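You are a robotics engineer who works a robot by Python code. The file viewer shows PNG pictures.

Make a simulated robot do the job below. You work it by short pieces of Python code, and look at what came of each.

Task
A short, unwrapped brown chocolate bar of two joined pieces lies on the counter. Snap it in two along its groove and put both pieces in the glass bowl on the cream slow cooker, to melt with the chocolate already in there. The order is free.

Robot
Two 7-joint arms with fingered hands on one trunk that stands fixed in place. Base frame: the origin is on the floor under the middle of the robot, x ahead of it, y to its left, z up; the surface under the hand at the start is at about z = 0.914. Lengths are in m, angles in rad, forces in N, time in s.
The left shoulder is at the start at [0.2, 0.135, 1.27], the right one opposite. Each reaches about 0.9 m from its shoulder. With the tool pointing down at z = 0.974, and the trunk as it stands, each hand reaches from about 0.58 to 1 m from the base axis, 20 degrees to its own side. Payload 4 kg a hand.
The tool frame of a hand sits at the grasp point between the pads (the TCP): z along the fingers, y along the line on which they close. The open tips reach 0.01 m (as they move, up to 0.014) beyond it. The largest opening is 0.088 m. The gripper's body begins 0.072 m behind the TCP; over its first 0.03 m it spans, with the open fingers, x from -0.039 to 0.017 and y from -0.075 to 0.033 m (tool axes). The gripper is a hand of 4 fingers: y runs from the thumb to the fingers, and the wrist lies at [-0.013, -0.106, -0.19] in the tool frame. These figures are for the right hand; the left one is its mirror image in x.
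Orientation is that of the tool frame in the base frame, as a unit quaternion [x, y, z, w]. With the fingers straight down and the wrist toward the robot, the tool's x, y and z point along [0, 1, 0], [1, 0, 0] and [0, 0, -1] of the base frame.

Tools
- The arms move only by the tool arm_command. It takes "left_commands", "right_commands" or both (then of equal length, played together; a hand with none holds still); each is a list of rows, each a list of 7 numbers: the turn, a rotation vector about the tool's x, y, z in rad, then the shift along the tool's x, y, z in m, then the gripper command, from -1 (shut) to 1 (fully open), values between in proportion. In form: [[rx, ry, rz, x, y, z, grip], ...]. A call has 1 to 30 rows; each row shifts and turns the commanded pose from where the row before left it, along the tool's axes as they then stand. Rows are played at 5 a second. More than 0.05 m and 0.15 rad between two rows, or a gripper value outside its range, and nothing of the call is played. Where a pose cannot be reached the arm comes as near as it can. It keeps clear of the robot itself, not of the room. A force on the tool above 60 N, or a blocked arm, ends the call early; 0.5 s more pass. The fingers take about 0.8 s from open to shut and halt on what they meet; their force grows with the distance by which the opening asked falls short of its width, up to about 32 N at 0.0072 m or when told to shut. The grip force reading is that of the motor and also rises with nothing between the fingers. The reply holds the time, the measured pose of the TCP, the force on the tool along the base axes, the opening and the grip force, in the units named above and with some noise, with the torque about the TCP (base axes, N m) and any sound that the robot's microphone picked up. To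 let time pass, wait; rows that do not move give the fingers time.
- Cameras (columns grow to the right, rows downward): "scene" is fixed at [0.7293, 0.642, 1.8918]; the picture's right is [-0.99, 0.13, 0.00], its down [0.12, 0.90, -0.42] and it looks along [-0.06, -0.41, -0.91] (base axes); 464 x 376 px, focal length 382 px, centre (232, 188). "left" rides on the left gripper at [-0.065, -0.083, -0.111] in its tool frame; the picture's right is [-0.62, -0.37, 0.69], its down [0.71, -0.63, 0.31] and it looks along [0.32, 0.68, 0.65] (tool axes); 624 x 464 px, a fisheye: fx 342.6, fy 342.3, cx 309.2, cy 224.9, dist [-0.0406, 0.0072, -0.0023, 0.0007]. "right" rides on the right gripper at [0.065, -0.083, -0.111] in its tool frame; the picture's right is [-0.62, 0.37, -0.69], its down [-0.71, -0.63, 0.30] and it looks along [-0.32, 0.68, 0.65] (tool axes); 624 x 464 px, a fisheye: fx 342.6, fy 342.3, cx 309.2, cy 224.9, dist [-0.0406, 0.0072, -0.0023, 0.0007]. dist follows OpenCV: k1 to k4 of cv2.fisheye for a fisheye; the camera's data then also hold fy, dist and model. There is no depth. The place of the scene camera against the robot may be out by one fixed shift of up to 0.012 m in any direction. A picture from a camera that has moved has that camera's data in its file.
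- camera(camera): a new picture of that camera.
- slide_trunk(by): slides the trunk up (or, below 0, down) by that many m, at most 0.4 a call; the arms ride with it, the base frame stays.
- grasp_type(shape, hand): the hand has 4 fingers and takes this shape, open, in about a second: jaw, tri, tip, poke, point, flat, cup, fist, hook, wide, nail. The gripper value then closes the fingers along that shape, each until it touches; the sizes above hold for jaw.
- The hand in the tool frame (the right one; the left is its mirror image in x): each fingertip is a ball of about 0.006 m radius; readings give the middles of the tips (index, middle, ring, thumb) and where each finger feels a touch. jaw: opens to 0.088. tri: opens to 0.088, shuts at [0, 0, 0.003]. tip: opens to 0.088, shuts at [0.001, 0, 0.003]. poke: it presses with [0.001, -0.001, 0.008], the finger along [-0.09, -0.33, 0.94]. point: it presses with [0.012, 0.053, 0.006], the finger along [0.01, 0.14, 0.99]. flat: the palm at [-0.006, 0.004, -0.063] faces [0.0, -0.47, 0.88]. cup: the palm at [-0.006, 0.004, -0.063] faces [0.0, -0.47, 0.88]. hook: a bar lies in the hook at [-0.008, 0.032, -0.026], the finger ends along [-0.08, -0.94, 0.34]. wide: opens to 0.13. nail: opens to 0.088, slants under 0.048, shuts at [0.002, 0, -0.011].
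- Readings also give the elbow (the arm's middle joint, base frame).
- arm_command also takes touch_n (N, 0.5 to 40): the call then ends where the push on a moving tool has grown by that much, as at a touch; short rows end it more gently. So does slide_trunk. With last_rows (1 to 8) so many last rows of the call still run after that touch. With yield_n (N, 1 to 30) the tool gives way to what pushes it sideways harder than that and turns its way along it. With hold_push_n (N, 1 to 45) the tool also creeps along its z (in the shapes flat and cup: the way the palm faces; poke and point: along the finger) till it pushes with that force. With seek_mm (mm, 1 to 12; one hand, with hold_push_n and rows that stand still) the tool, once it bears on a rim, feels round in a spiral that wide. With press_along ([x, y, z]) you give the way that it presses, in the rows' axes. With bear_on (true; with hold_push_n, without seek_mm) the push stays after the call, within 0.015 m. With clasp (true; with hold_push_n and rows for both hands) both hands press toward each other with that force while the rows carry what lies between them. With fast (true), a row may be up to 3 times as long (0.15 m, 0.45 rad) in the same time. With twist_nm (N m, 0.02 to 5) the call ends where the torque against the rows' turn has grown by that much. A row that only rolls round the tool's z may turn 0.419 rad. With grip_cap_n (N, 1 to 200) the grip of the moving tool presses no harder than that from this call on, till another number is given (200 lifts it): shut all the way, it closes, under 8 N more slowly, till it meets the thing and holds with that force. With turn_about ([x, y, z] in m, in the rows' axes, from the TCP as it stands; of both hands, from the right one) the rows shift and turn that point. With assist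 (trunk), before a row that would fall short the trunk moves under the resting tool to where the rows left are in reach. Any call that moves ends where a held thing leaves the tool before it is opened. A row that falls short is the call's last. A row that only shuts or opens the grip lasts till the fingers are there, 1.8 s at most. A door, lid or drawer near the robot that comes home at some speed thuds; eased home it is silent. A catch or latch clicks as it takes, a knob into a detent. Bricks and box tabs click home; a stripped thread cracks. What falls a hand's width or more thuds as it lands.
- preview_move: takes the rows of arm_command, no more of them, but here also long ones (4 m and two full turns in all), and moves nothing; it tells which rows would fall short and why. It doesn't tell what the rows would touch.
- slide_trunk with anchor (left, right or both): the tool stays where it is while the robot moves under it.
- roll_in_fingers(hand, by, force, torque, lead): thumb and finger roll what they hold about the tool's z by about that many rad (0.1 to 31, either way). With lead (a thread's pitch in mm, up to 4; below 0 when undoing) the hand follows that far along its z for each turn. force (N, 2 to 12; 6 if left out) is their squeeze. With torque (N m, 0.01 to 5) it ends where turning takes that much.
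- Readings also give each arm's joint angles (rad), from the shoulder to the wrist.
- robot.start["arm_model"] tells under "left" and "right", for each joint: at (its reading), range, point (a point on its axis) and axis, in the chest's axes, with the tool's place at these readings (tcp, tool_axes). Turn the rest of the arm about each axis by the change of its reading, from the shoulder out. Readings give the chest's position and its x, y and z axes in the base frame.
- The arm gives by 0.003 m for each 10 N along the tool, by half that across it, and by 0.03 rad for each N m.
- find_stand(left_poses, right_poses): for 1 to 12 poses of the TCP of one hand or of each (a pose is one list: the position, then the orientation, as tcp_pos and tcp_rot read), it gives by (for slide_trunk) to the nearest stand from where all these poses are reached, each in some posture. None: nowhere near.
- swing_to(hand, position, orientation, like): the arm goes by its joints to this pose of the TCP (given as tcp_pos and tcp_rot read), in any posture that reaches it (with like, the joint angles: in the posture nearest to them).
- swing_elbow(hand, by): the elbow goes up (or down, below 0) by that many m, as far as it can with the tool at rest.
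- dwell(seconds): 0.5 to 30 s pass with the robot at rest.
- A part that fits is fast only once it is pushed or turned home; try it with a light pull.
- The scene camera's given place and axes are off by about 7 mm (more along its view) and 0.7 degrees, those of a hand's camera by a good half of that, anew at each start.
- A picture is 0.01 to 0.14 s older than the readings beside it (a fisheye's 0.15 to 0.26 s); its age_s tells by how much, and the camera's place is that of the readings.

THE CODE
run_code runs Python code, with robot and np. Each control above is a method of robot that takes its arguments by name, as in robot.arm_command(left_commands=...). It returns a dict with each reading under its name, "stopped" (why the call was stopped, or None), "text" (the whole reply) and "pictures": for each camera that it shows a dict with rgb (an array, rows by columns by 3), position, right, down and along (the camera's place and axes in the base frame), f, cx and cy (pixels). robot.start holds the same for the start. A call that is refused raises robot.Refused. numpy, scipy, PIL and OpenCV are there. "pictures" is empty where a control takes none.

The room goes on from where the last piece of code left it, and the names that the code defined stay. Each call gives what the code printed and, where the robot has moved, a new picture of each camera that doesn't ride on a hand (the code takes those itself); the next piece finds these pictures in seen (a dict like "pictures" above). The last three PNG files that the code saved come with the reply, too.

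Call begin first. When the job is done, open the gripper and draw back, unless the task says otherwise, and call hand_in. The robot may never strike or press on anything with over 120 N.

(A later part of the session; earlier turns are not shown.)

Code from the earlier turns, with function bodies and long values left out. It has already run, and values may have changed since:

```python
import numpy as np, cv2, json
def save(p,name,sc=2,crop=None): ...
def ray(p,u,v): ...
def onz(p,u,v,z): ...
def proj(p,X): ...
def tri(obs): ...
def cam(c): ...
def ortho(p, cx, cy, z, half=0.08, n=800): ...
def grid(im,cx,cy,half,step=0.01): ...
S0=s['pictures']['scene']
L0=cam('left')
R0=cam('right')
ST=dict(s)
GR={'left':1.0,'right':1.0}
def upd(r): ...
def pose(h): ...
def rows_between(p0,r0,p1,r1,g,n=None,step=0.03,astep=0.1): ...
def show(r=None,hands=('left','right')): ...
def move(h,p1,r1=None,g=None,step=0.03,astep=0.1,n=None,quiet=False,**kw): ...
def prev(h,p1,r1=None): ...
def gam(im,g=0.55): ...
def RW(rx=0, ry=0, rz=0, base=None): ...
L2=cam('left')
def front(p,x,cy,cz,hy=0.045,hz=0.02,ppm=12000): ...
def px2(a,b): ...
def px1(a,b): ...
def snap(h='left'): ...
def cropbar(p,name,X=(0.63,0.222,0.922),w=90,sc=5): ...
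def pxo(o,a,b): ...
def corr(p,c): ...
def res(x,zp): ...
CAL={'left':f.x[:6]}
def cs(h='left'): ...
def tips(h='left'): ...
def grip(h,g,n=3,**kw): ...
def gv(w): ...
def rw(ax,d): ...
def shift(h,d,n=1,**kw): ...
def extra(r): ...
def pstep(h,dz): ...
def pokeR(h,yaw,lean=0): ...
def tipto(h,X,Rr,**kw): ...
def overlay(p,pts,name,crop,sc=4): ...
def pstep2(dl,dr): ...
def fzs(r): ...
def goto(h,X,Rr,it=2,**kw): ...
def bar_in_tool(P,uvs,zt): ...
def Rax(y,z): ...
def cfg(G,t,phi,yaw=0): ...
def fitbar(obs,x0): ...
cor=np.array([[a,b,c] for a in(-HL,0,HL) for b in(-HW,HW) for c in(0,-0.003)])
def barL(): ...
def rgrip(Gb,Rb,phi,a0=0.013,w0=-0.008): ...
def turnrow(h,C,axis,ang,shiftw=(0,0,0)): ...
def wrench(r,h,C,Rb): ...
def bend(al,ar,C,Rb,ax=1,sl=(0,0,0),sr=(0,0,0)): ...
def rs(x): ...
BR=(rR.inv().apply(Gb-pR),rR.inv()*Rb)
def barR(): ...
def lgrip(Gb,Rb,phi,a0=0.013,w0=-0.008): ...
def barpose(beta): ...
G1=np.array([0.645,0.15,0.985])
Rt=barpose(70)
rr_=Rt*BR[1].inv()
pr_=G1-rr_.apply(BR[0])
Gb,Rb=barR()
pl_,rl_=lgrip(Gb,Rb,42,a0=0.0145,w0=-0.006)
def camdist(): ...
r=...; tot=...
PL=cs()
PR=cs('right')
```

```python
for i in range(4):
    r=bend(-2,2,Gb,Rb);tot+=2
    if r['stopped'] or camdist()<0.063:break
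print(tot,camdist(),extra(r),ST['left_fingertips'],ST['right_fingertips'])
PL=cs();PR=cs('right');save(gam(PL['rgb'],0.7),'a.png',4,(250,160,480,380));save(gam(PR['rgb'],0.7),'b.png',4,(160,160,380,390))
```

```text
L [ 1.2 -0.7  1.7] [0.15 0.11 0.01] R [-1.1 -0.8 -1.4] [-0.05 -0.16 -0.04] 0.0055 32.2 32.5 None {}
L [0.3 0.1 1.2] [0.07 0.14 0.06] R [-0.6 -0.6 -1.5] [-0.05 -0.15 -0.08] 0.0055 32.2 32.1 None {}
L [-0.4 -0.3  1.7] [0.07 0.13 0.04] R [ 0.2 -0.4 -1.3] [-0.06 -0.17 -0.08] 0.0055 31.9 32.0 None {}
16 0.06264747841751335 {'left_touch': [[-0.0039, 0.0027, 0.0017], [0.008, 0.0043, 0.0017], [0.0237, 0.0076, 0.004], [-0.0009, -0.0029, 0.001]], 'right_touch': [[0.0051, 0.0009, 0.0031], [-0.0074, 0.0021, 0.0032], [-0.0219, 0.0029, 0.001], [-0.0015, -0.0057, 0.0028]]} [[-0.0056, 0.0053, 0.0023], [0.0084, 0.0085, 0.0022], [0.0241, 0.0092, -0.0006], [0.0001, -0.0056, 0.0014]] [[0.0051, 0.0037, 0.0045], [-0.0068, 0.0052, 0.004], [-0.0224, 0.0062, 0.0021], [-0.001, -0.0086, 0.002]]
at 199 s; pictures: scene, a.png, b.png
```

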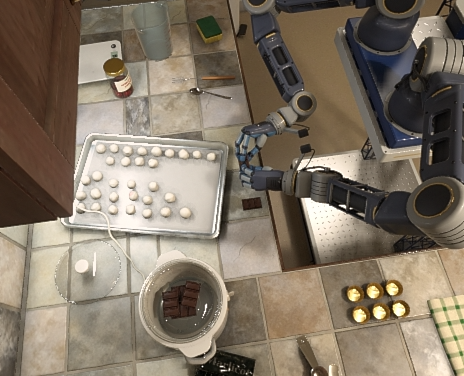

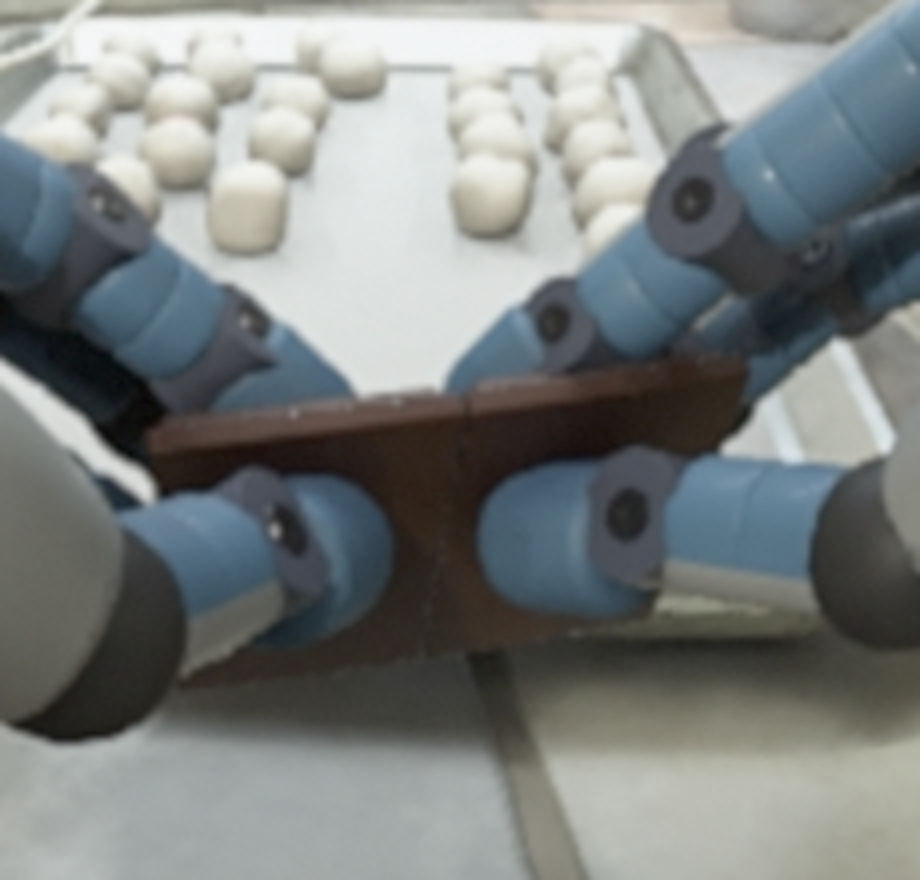

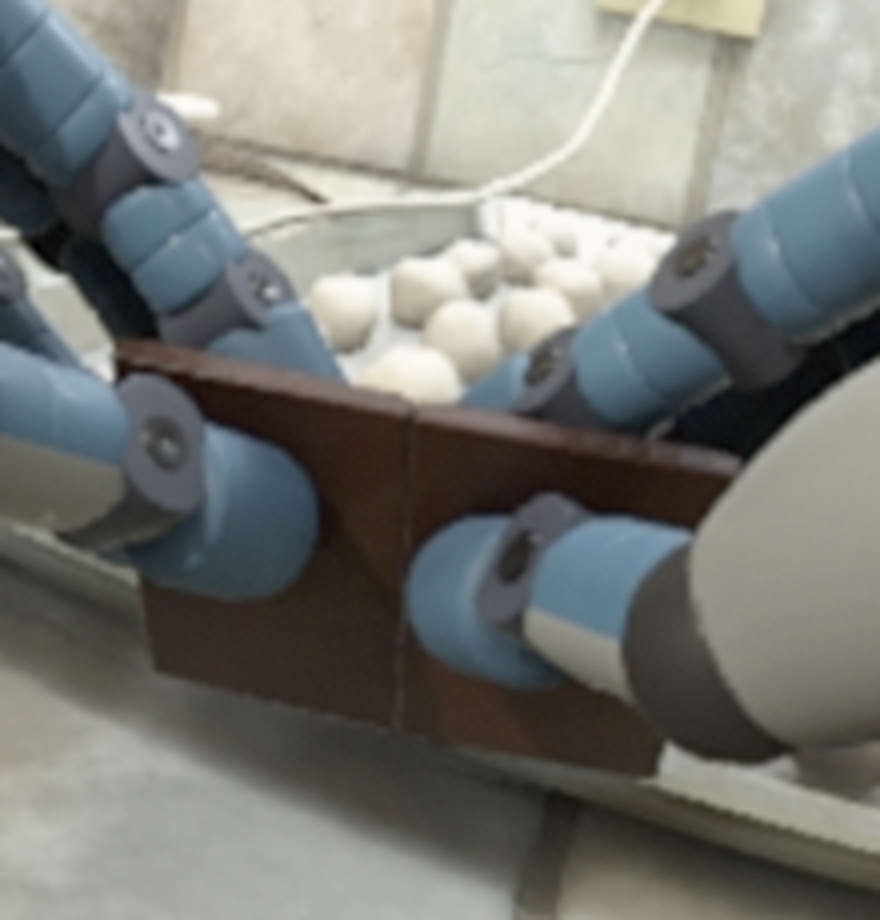

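```python
for i in range(5):
    r=bend(4,-4,Gb,Rb);tot-=4
    if r['stopped']:break
for i in range(4):
    r=bend(2.5,-2.5,Gb,Rb);tot-=2.5
    if r['stopped']:break
print(tot,camdist(),extra(r),ST['left_joint angles'],ST['right_joint angles'])
PL=cs();PR=cs('right');save(gam(PL['rgb'],0.7),'left.png',2);save(gam(PR['rgb'],0.7),'right.png',2)
```

```text
L [-0.6  1.1  2.1] [0.02 0.14 0.02] R [ 0.6 -1.4 -2.5] [-0.08 -0.16 -0.06] 0.0055 32.7 32.1 None {}
L [0.1 0.8 2.4] [0.05 0.09 0.04] R [-0.3 -1.  -1.7] [-0.04 -0.09 -0.02] 0.0056 31.7 31.8 None {}
L [0.1 0.1 2. ] [0.   0.09 0.01] R [ 0.2 -0.9 -1.4] [-0.03 -0.05  0.02] 0.0056 31.6 32.0 None {}
L [0.1 0.1 0.4] [ 0.03  0.04 -0.01] R [-0.   0.  -0.3] [ 0.01 -0.01  0.  ] 0.0056 32.0 31.9 None {}
L [-0.5 -0.   0.3] [ 0.04 -0.03  0.01] R [ 0.  -0.5 -0.2] [-0.03  0.05 -0.02] 0.0055 31.8 32.1 None {}
L [ 0.4 -0.2 -0.5] [ 0.04 -0.09  0.02] R [-0.3  0.  -0.6] [-0.02  0.05 -0.03] 0.0055 32.0 31.8 None {}
L [-0.1  0.2 -0.6] [ 0.04 -0.07 -0.06] R [ 0.3 -0.2  0.8] [-0.05  0.06  0.02] 0.0052 32.1 32.3 None {}
L [ 0.3  0.6 -1.3] [ 0.06 -0.11 -0.01] R [-0.6 -0.7  1.4] [-0.09  0.12  0.06] 0.0051 32.3 31.8 None {}
L [ 0.4  1.5 -0.5] [ 0.06 -0.17 -0.02] R [-0.1 -1.3  0.5] [-0.03  0.21  0.03] 0.0052 32.2 32.6 None {}
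-14.0 0.15362649351571078 {'left_touch': [[-0.0046, 0.0031, 0.0016], [0.008, 0.0016, 0.0025], [0.0214, -0.0021, 0.0], [-0.001, -0.0034, 0.0012]], 'right_touch': [[0.005, 0.0018, 0.0036], [-0.0095, -0.0038, 0.0033], [-0.0209, -0.0063, 0.0003], [0.0001, -0.0057, 0.0025]]} [-1.963, -1.328, -2.395, 1.997, 1.262, 0.496, -2.255] [0.539, 1.525, 0.871, 2.103, -0.672, -0.799, -0.361]
at 207 s; pictures: scene, left.png, right.png
```

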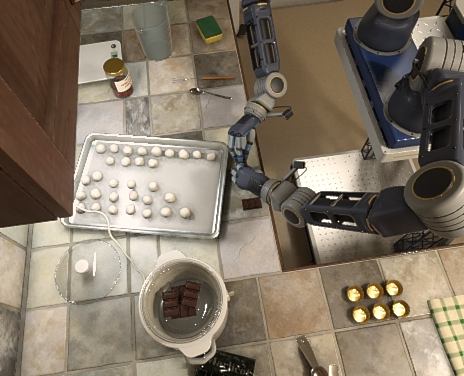

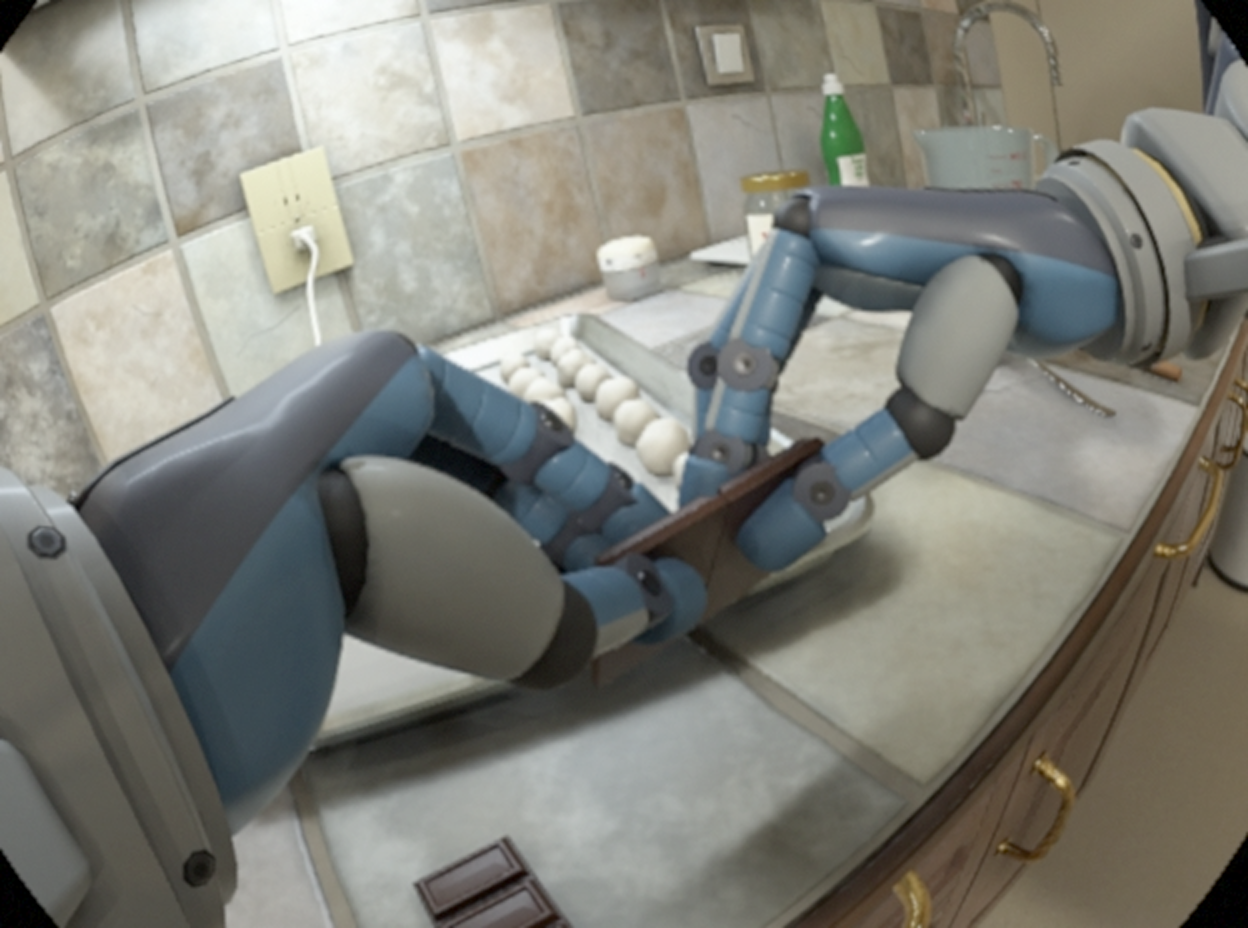

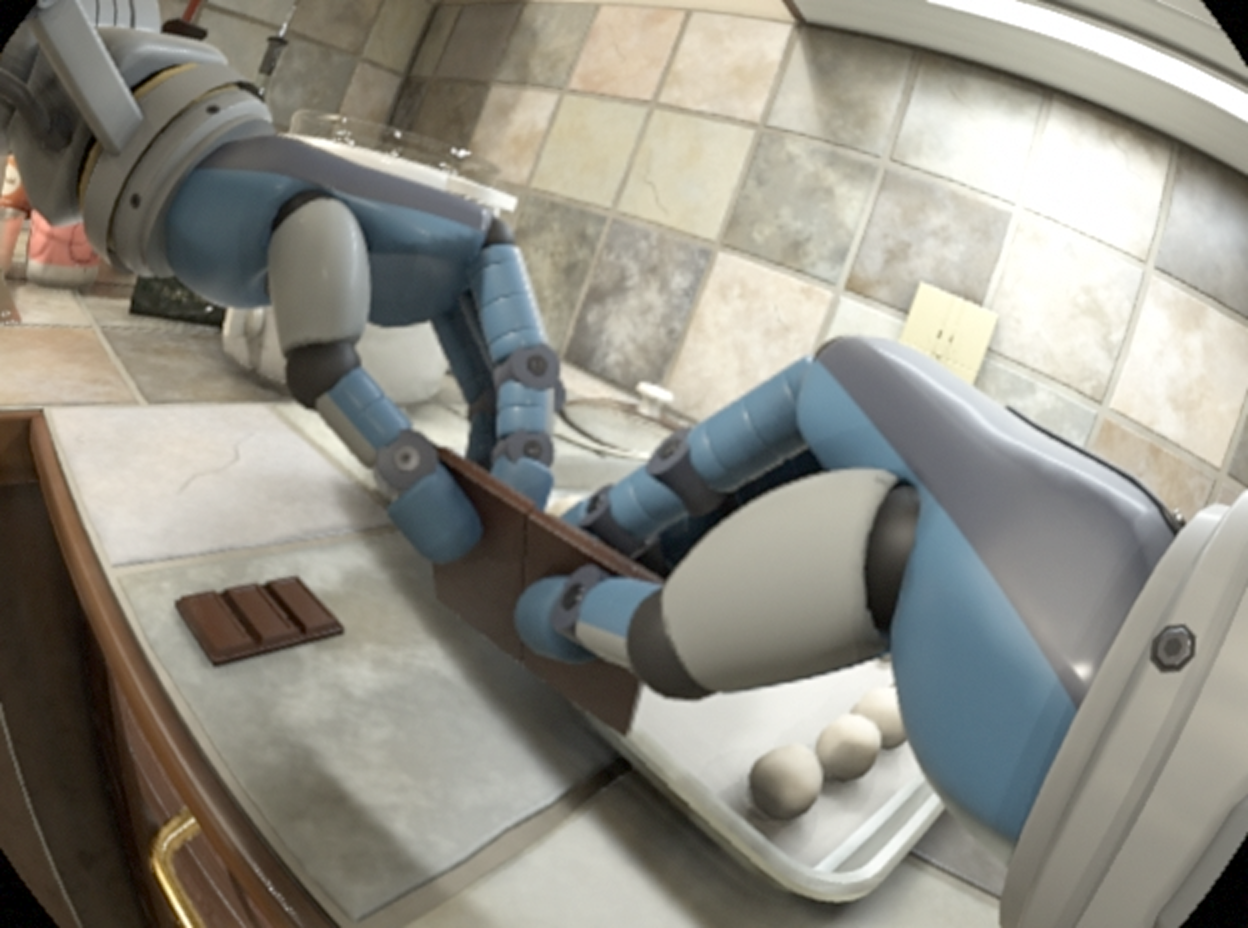

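```python
for i in range(6):
    r=bend(2,-2,Gb,Rb);tot-=2
    if r['stopped']:break
print(tot,extra(r),ST['left_joint angles'],ST['right_joint angles'])
PL=cs();PR=cs('right');save(gam(PL['rgb'],0.7),'left.png',2);save(gam(PR['rgb'],0.7),'right.png',2)
```

```text
L [-0.7  0.9 -2.1] [ 0.04 -0.26 -0.05] R [ 0.5 -0.7  2. ] [-0.03  0.27  0.02] 0.0045 31.9 32.2 None {}
L [-0.5  1.  -1.6] [ 0.04 -0.24 -0.03] R [ 0.5 -0.8  1.7] [0.01 0.25 0.01] 0.0054 32.2 31.7 None {}
L [-1.3  2.1 -0.7] [ 0.04 -0.36 -0.01] R [ 1.  -1.9  1.3] [-0.04  0.32  0.01] 0.0055 32.4 32.0 None {}
L [-2.2  1.3 -1. ] [ 0.01 -0.37 -0.01] R [ 2.2 -0.4  0.8] [-0.02  0.35  0.06] 0.0054 31.8 32.5 None {}
L [-4.   0.7 -0.6] [ 0.03 -0.45 -0.05] R [ 3.7 -0.5  0.5] [-0.07  0.43 -0.02] 0.0055 32.1 32.1 None {}
L [-3.3  0.7 -0.7] [ 0.03 -0.47  0.  ] R [ 3.2 -0.1  0.4] [-0.01  0.46 -0.03] 0.0052 31.6 32.2 None {}
-26.0 {'left_touch': [[-0.0057, 0.0055, 0.0046], None, None, [-0.0013, -0.0049, 0.0012]], 'right_touch': [[0.0053, 0.0036, 0.0044], [-0.0057, -0.0033, 0.003], None, [0.0012, -0.0063, 0.0014]]} [-2.053, -1.278, -2.417, 1.885, 0.902, 0.567, -1.936] [0.565, 1.489, 0.909, 2.021, -0.848, -0.52, -0.248]
at 213 s; pictures: scene, left.png, right.png
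```

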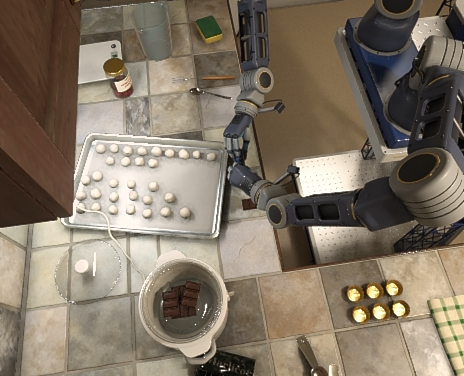

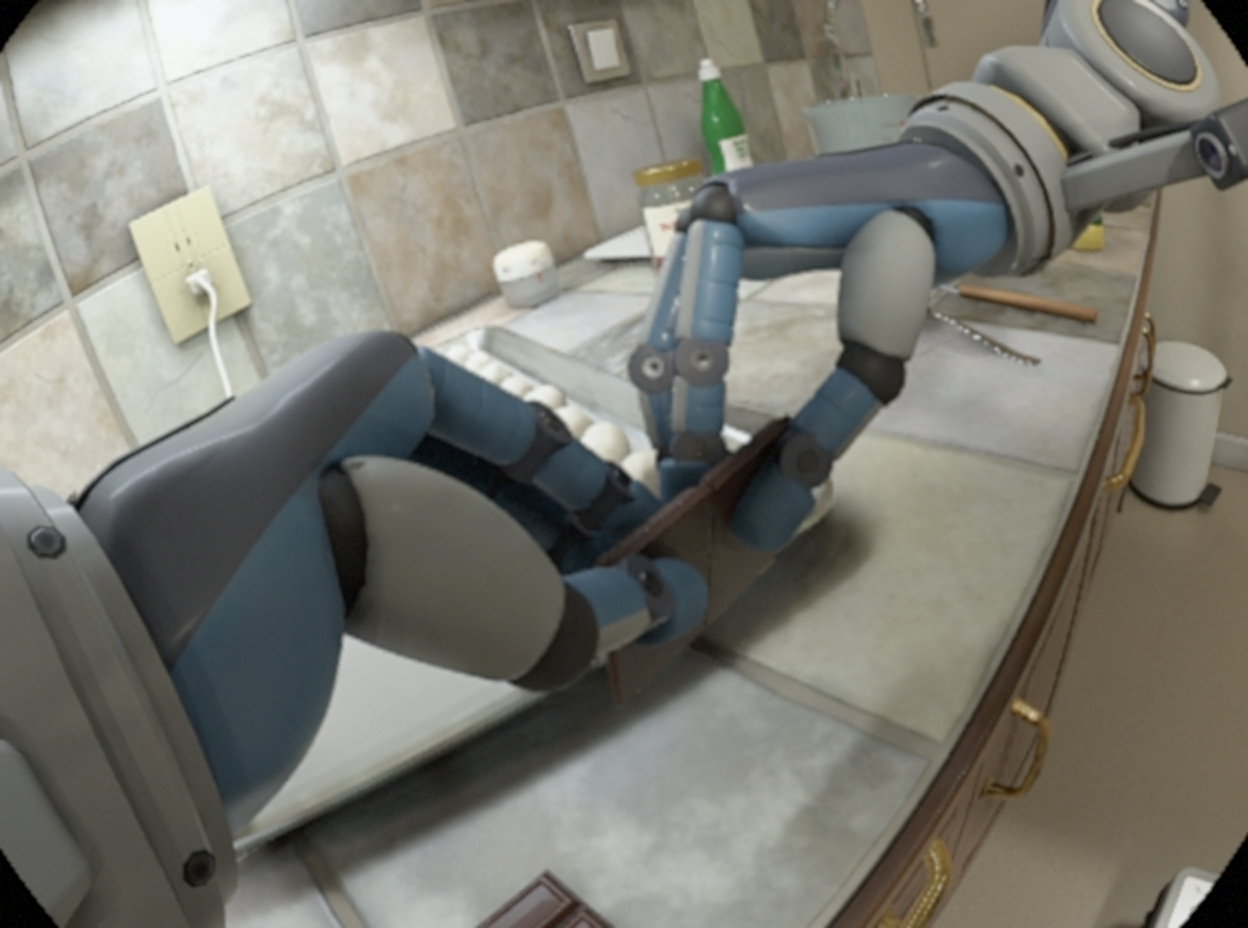

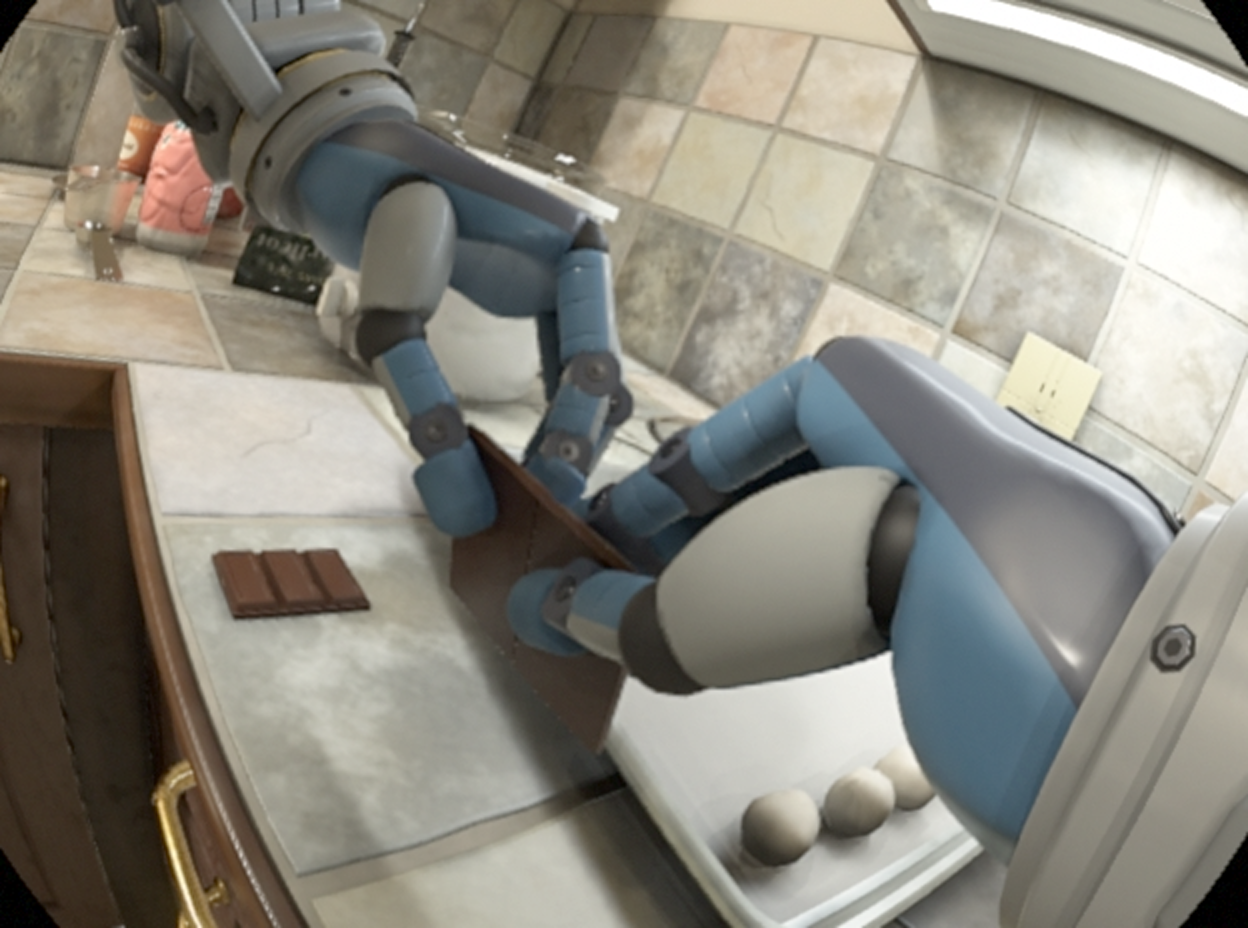

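```python
def knuck():
    a,b=pose('left'),pose('right')
    return np.linalg.norm(a[0]+a[1].apply([-0.01,0.025,-0.07])-b[0]-b[1].apply([0.01,0.025,-0.07]))
print(knuck())
for i in range(5):
    r=bend(2,-2,Gb,Rb);tot-=2
    if r['stopped'] or knuck()<0.035 or abs(wrench(r,'left',Gb,Rb)[1][1])<0.3:break
print(tot,knuck(),extra(r),ST['left_joint angles'],ST['right_joint angles'])
PL=cs();PR=cs('right');save(gam(PL['rgb'],0.7),'left.png',2);save(gam(PR['rgb'],0.7),'right.png',2)
```

```text
0.09190753057723433
L [-4.4  0.1 -0.9] [ 0.01 -0.48 -0.04] R [4.4 0.4 1.2] [ 0.02  0.48 -0.06] 0.0056 32.6 32.5 None {}
L [-5.9 -0.4 -1.3] [-0.02 -0.61  0.04] R [5.3 0.1 0.8] [-0.02  0.54 -0.03] 0.0048 32.2 32.4 None {}
L [-4.2  0.1  1.9] [ 0.12 -0.01  0.01] R [ 4.  -0.3 -2.1] [-0.06 -0.03 -0.04] 0.0053 32.2 32.7 None {'heard': 'pop'}
-32.0 0.07879790281273608 {'left_touch': [[-0.0049, 0.0005, 0.0007], [0.0093, 0.0038, 0.0021], [0.0208, 0.0073, 0.0039], [0.0048, -0.0025, 0.0014]], 'right_touch': [[0.0072, 0.0039, 0.0036], [-0.0097, -0.001, 0.0022], [-0.0206, -0.0054, -0.001], [0.0015, -0.0044, 0.0028]], 'heard': 'pop'} [-2.094, -1.269, -2.416, 1.822, 0.723, 0.609, -1.806] [0.592, 1.522, 0.97, 1.963, -1.002, -0.332, -0.169]
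at 216 s; pictures: scene, left.png, right.png
```

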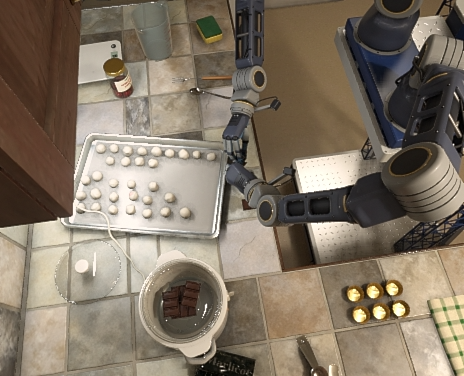

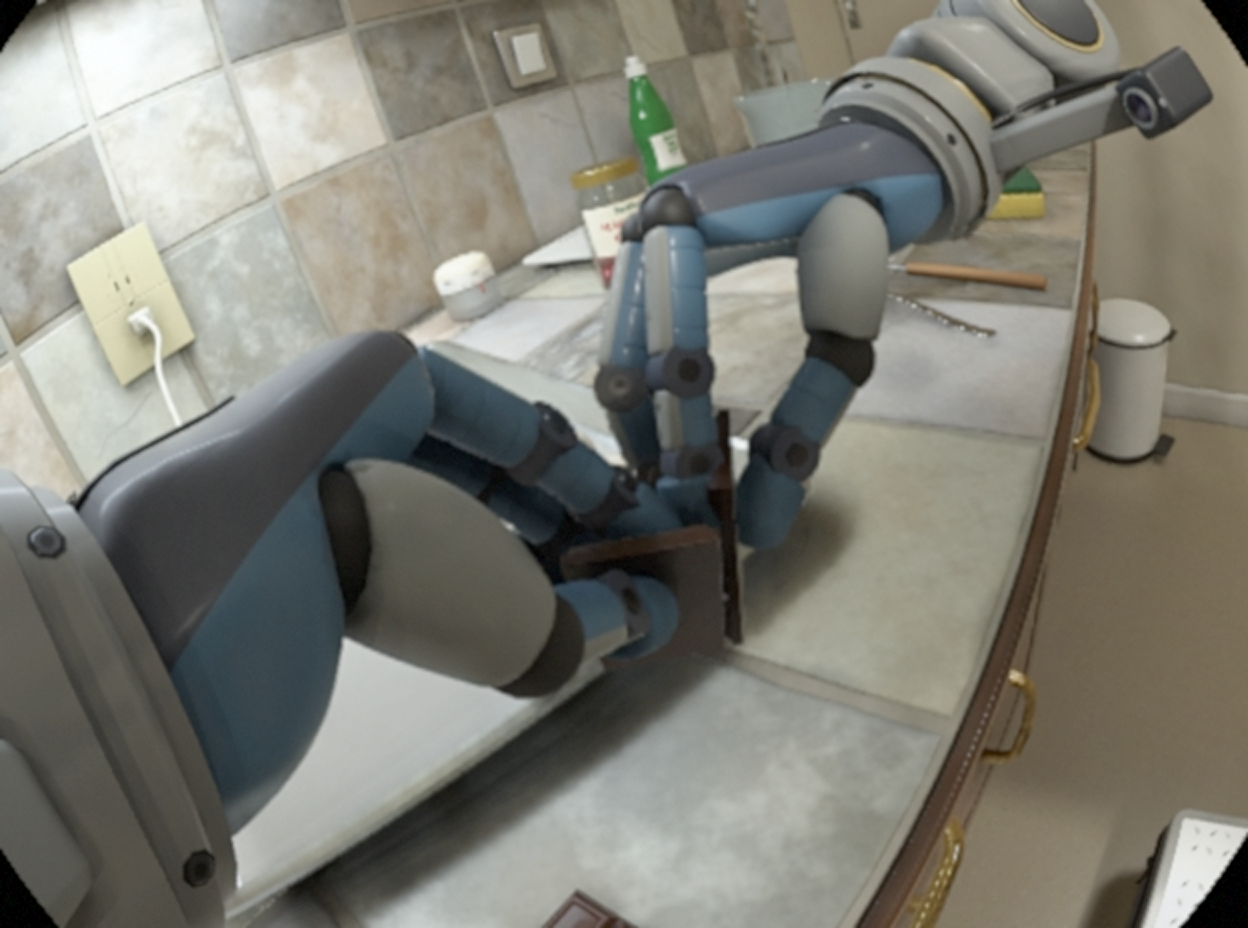

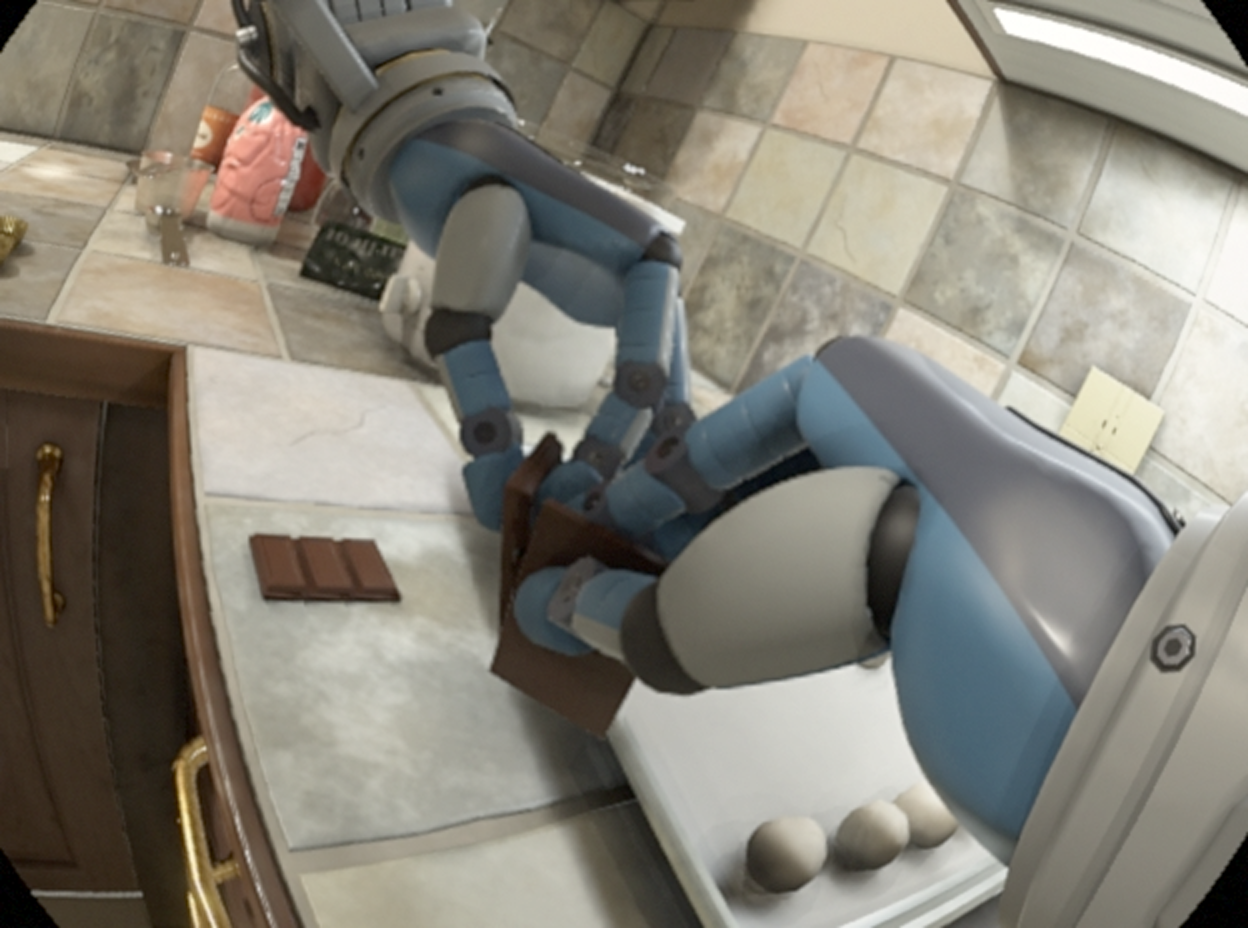

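```python
def move2(tl,tr,n):
    c={}
    for h,t in(('left',tl),('right',tr)):
        p,r=pose(h);c[h+'_commands']=rows_between(p,r,t[0],t[1],GR[h],n=n)
    r=upd(robot.arm_command(**c));show(r);print(extra(r));return r
pL,rL=pose('left');pR,rR=pose('right')
move2((pL+[0,0.02,0],rL),(pR+[0,-0.02,0],rR),6)
pL,rL=pose('left');pR,rR=pose('right')
move2((pL+[0,0.03,0],rL),(pR+[0,-0.02,0],rR),4)
PL=cs();PR=cs('right');save(gam(PL['rgb'],0.7),'left.png',2);save(gam(PR['rgb'],0.7),'right.png',2)
print(ST['left_fingertips'],ST['right_fingertips'])
```

```text
left p [0.6483, 0.1849, 0.9976] q [0.848, 0.406, -0.207, 0.271] F [-1.3, 0.6, 0.0] T [0.0, 0.0, -0.04] op 0.0051 gf 32.1 elb [0.3803, 0.4425, 1.3336]
right p [0.6503, 0.119, 0.9977] q [0.324, 0.878, 0.325, -0.139] F [-0.1, 0.0, -0.6] T [0.0, -0.05, -0.03] op 0.0 gf 32.5 elb [0.5044, -0.3305, 1.2552]
{'left_touch': [[-0.0052, 0.0022, 0.0021], [0.0099, 0.0019, 0.0005], [0.0216, 0.0021, 0.0016], [0.0007, -0.0044, 0.0004]], 'right_touch': [[0.006, 0.0026, 0.0038], [-0.0096, -0.0006, 0.0022], [-0.02, -0.005, -0.0014], [0.0013, -0.0038, 0.0029]]}
left p [0.6501, 0.2147, 0.9998] q [0.848, 0.406, -0.207, 0.271] F [0.3, 0.4, -0.5] T [-0.04, 0.01, -0.03] op 0.0052 gf 31.9 elb [0.3679, 0.4504, 1.3279]
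right p [0.6502, 0.0981, 0.9975] q [0.324, 0.878, 0.325, -0.139] F [0.1, 0.7, 0.2] T [0.0, 0.01, 0.0] op 0.0 gf 31.4 elb [0.4859, -0.3538, 1.2413]
{'left_touch': [[-0.0053, 0.0033, 0.0026], [0.0111, 0.0005, 0.0005], [0.0208, -0.0002, 0.0013], [-0.0004, -0.0039, 0.0007]], 'right_touch': [[0.0043, 0.0029, 0.0038], [-0.0092, -0.0007, 0.0025], [-0.0222, -0.0042, -0.0014], [-0.0007, -0.0038, 0.0015]]}
[[-0.0053, 0.0051, 0.0019], [0.0101, 0.0049, 0.0014], [0.0233, 0.001, -0.0032], [0.0001, -0.0072, 0.0005]] [[0.0054, 0.0046, 0.0043], [-0.009, 0.0017, 0.0028], [-0.0227, -0.0028, -0.0016], [0.0009, -0.0086, 0.0013]]
at 221 s; pictures: scene, left.png, right.png
```

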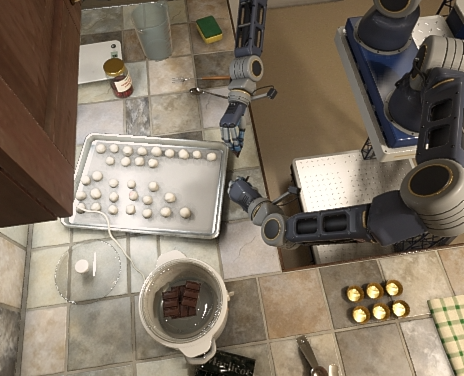

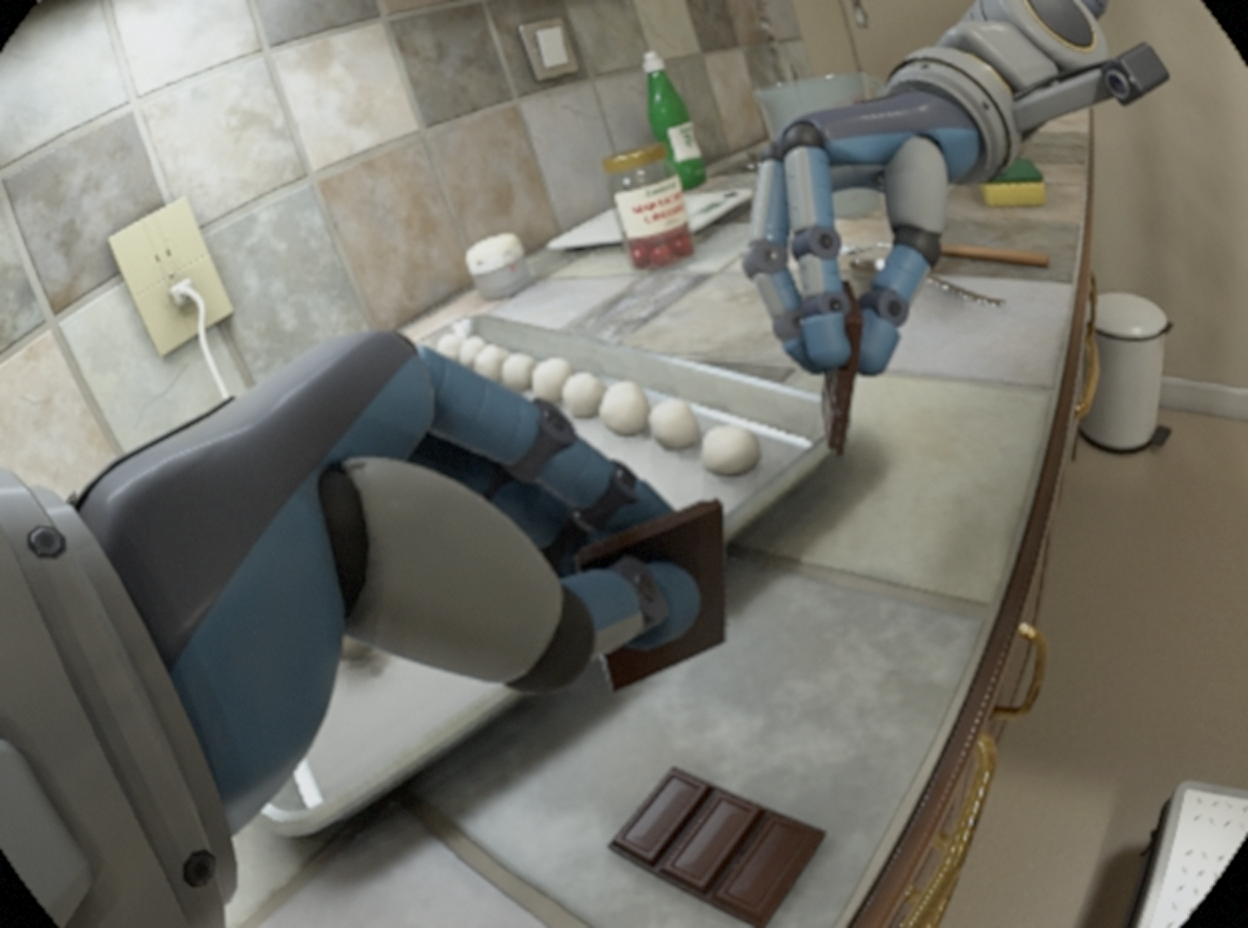

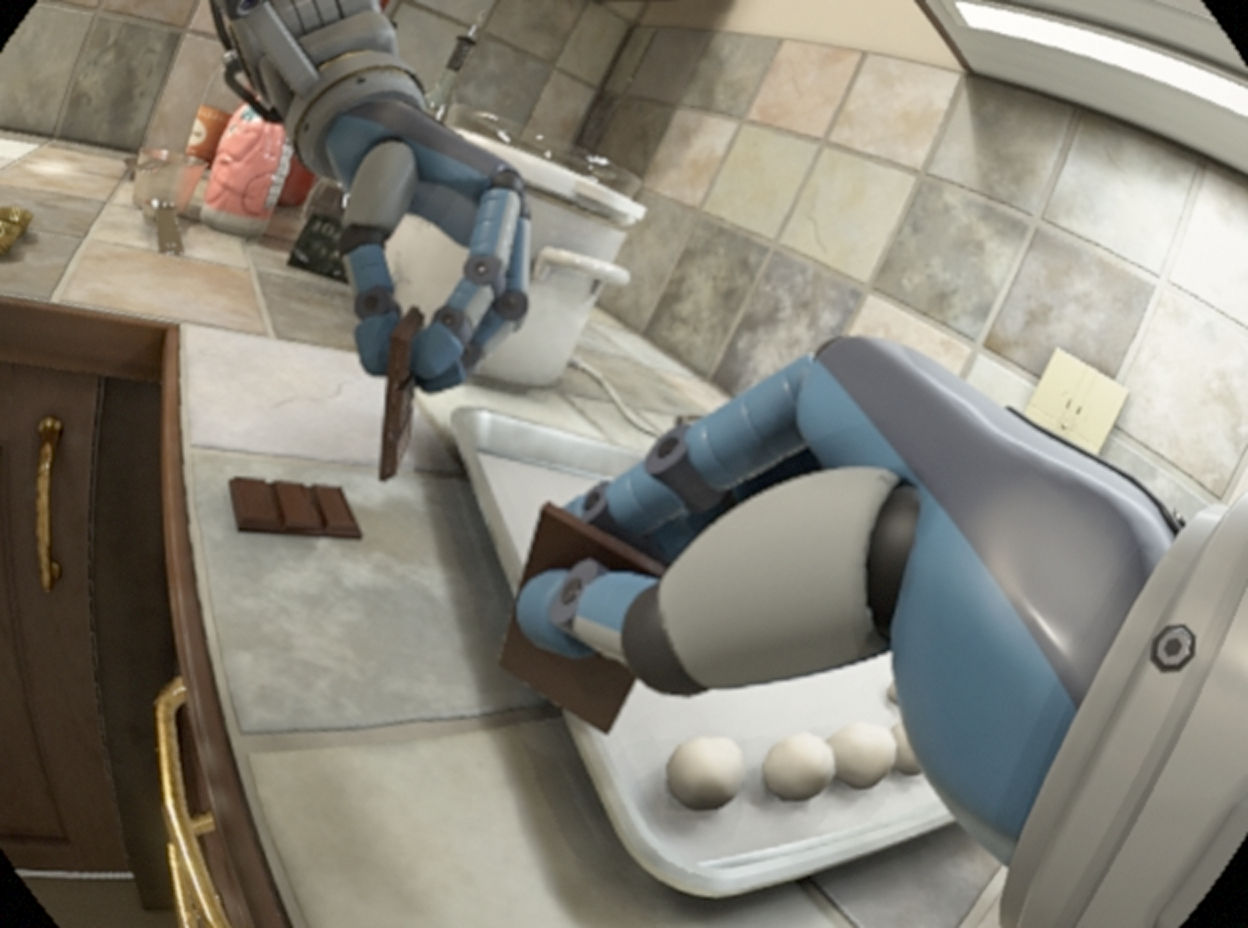

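```python
L0c=corr(L0,CAL['left']);R0c=corr(R0,CAL['right'])
S0c=dict(S0);S0c['position']=S0['position']+np.array([0.631,0.2215,0.922])-onz(S0,252,198,0.922)
print(tri([(S0c,181,300),(L0c,313,154),(R0c,55,33)]))
save(gam(L0['rgb'],0.8),'a.png',6,(245,80,405,240));save(gam(S0['rgb'],0.8),'b.png',8,(125,240,245,376));save(gam(PR['rgb'],0.9),'c.png',6,(190,30,340,200))
```

```text
(array([0.83108828, 0.49333286, 1.06000822]), [0.0034506507905677146, 0.0057057348609073, 0.005114060123428338])
at 221 s; pictures: a.png, b.png, c.png
```

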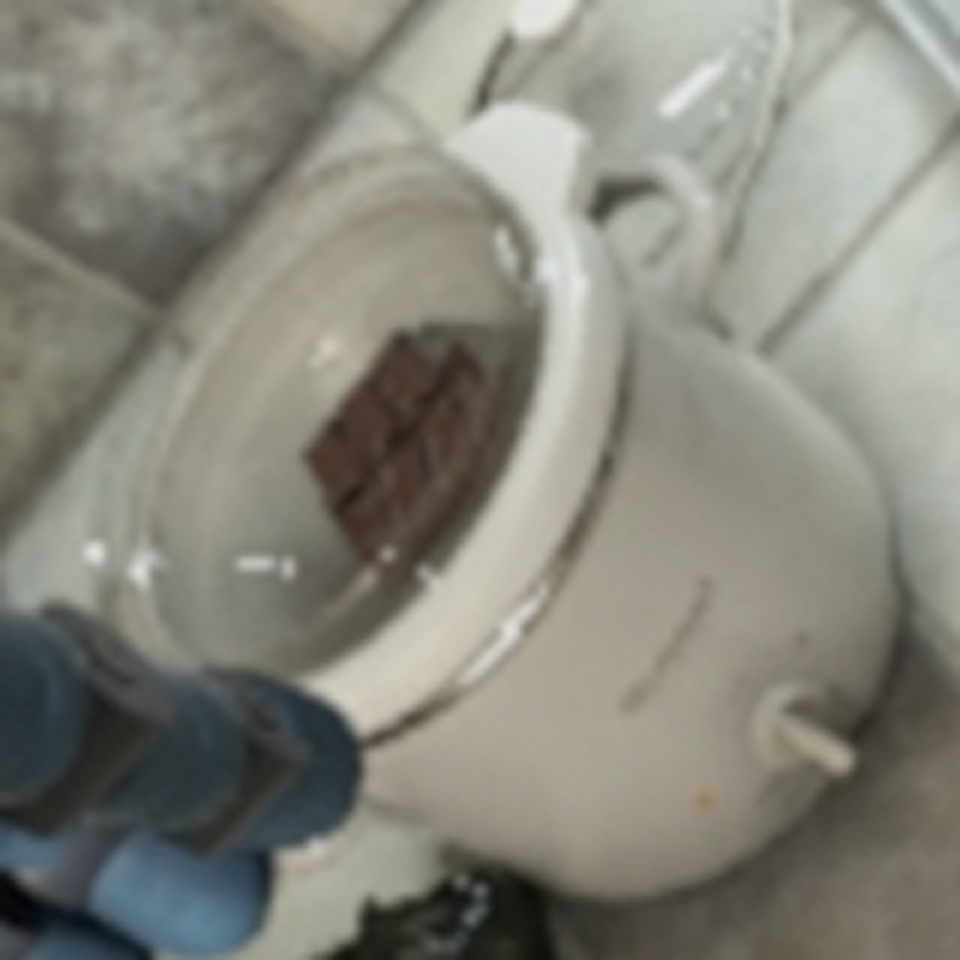

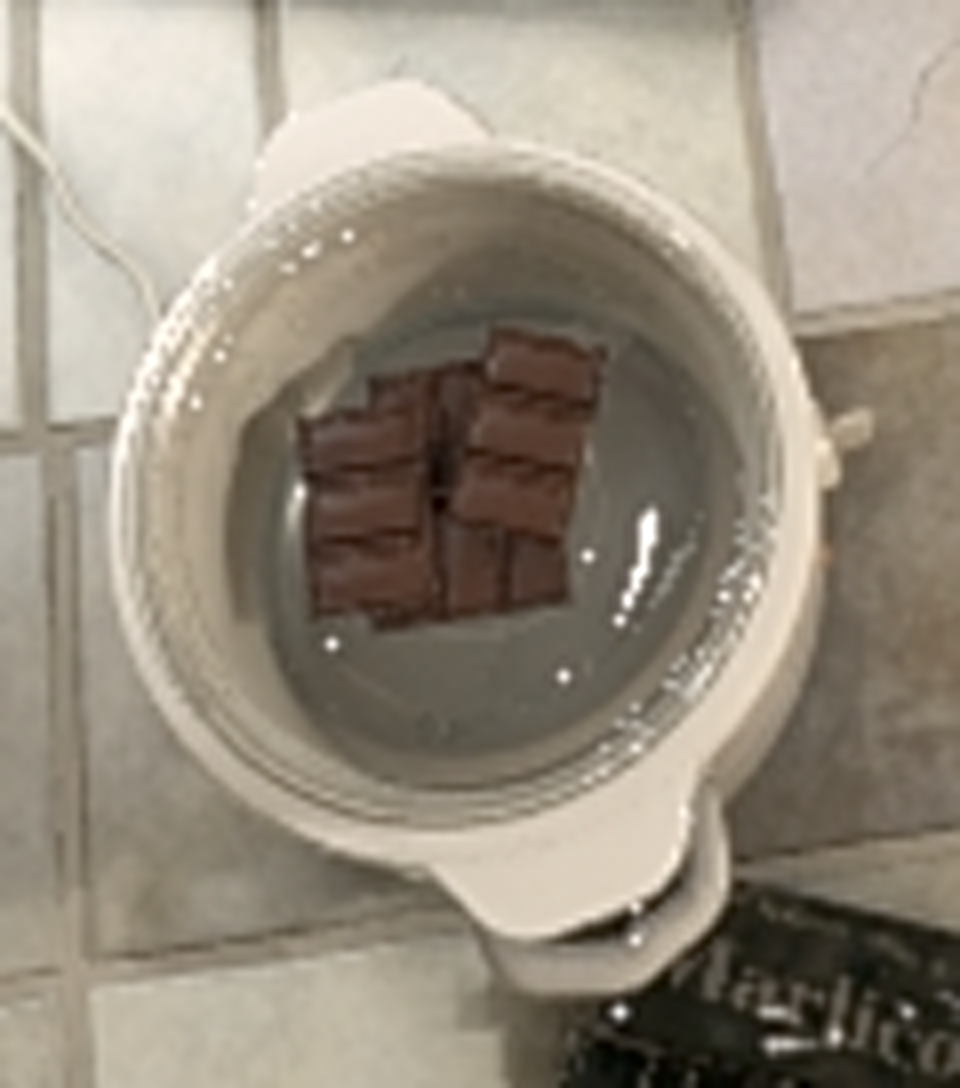

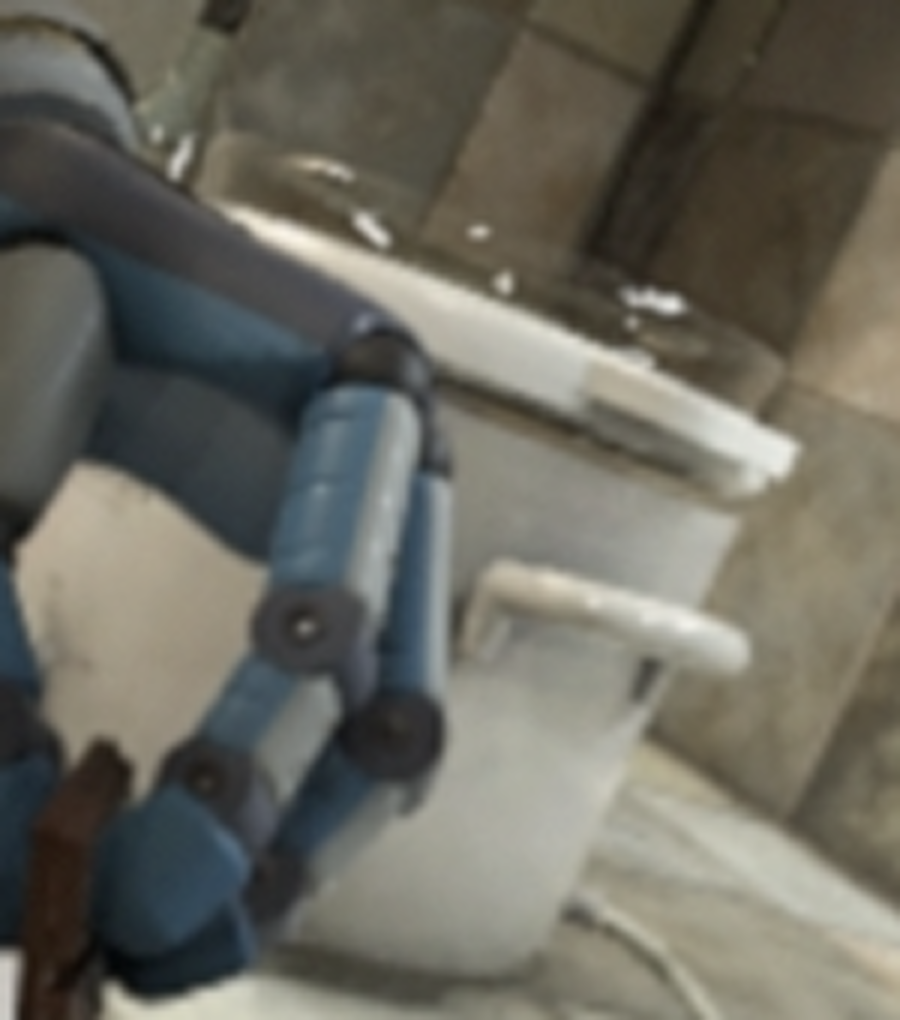

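```python
for z in(1.35,1.4):print('cab corner',onz(S0c,72,215,z).round(3),onz(S0c,76,100,z).round(3))
print(tri([(S0c,72,215),(corr(L2,CAL['left']),98,74)]))
prev('left',[0.68,0.33,1.20],RW(rz=0))
for yaw,pitch in((45,0),(45,15),(45,25),(45,35)):
    for P_ in([0.82,0.485,1.10],[0.80,0.47,1.11]):
        print(yaw,pitch,P_,robot.find_stand(right_poses=[[*P_,*RW(ry=-pitch,rz=yaw).as_quat()]])['text'])
```

```text
cab corner [0.953 0.39  1.35 ] [0.955 0.175 1.35 ]
cab corner [0.934 0.412 1.4  ] [0.935 0.216 1.4  ]
(array([0.91937327, 0.43383348, 1.43374568]), [0.006801166186244304, 0.006801166186244253])
every row is in reach
left fingertips at the last pose, as now bent (base frame): [[0.685, 0.327, 1.196], [0.684, 0.342, 1.197], [0.681, 0.355, 1.201], [0.673, 0.332, 1.197]]
45 0 [0.82, 0.485, 1.1] by: None
45 0 [0.8, 0.47, 1.11] by: None
45 15 [0.82, 0.485, 1.1] by: None
45 15 [0.8, 0.47, 1.11] by: None
45 25 [0.82, 0.485, 1.1] by: None
45 25 [0.8, 0.47, 1.11] by: None
45 35 [0.82, 0.485, 1.1] by: None
45 35 [0.8, 0.47, 1.11] by: None
at 221 s; pictures: scene
```

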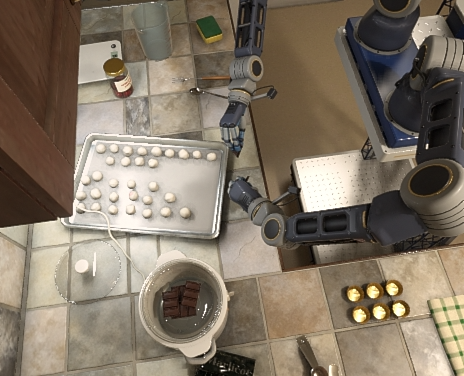

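```python
pL,rL=pose('left')
move('left',[0.66,0.26,1.08],rL,step=0.02)
move('left',[0.68,0.33,1.20],RW(rz=0),step=0.02,astep=0.08)
B1=cs()
RB=RW(rz=25)
r=move('left',[0.76,0.47,1.20],RB,step=0.02,astep=0.08);print(extra(r),ST['left_joint angles'])
B2=cs();save(gam(B1['rgb'],0.8),'a.png',2);save(gam(B2['rgb'],0.8),'b.png',2)
```

```text
left p [0.6592, 0.2613, 1.0785] q [0.846, 0.406, -0.209, 0.275] F [0.0, -1.1, -2.0] T [0.0, 0.02, 0.0] op 0.0051 gf 32.1 elb [0.3447, 0.452, 1.3741]
left p [0.6814, 0.3279, 1.2004] q [0.709, 0.706, 0.002, -0.004] F [0.1, -0.3, -1.0] T [0.04, -0.05, -0.03] op 0.0051 gf 31.8 elb [0.3142, 0.2889, 1.5761]
left p [0.7584, 0.4715, 1.1992] q [0.537, 0.844, 0.0, 0.004] F [0.8, 0.1, -0.6] T [0.01, -0.01, -0.01] op 0.0051 gf 31.8 elb [0.3664, 0.3477, 1.5053]
{'left_touch': [[-0.0049, 0.0024, 0.0017], [0.0112, 0.0006, 0.0002], [0.0186, -0.0001, -0.0001], [0.0, -0.0037, 0.0007]], 'right_touch': [[0.0059, 0.0021, 0.0038], [-0.0075, -0.0002, 0.0022], [-0.0223, -0.0012, -0.0033], [-0.0006, -0.005, 0.002]]} [-2.155, -0.763, -2.492, 1.449, -0.738, 0.466, 0.38]
at 228 s; pictures: scene, a.png, b.png
```

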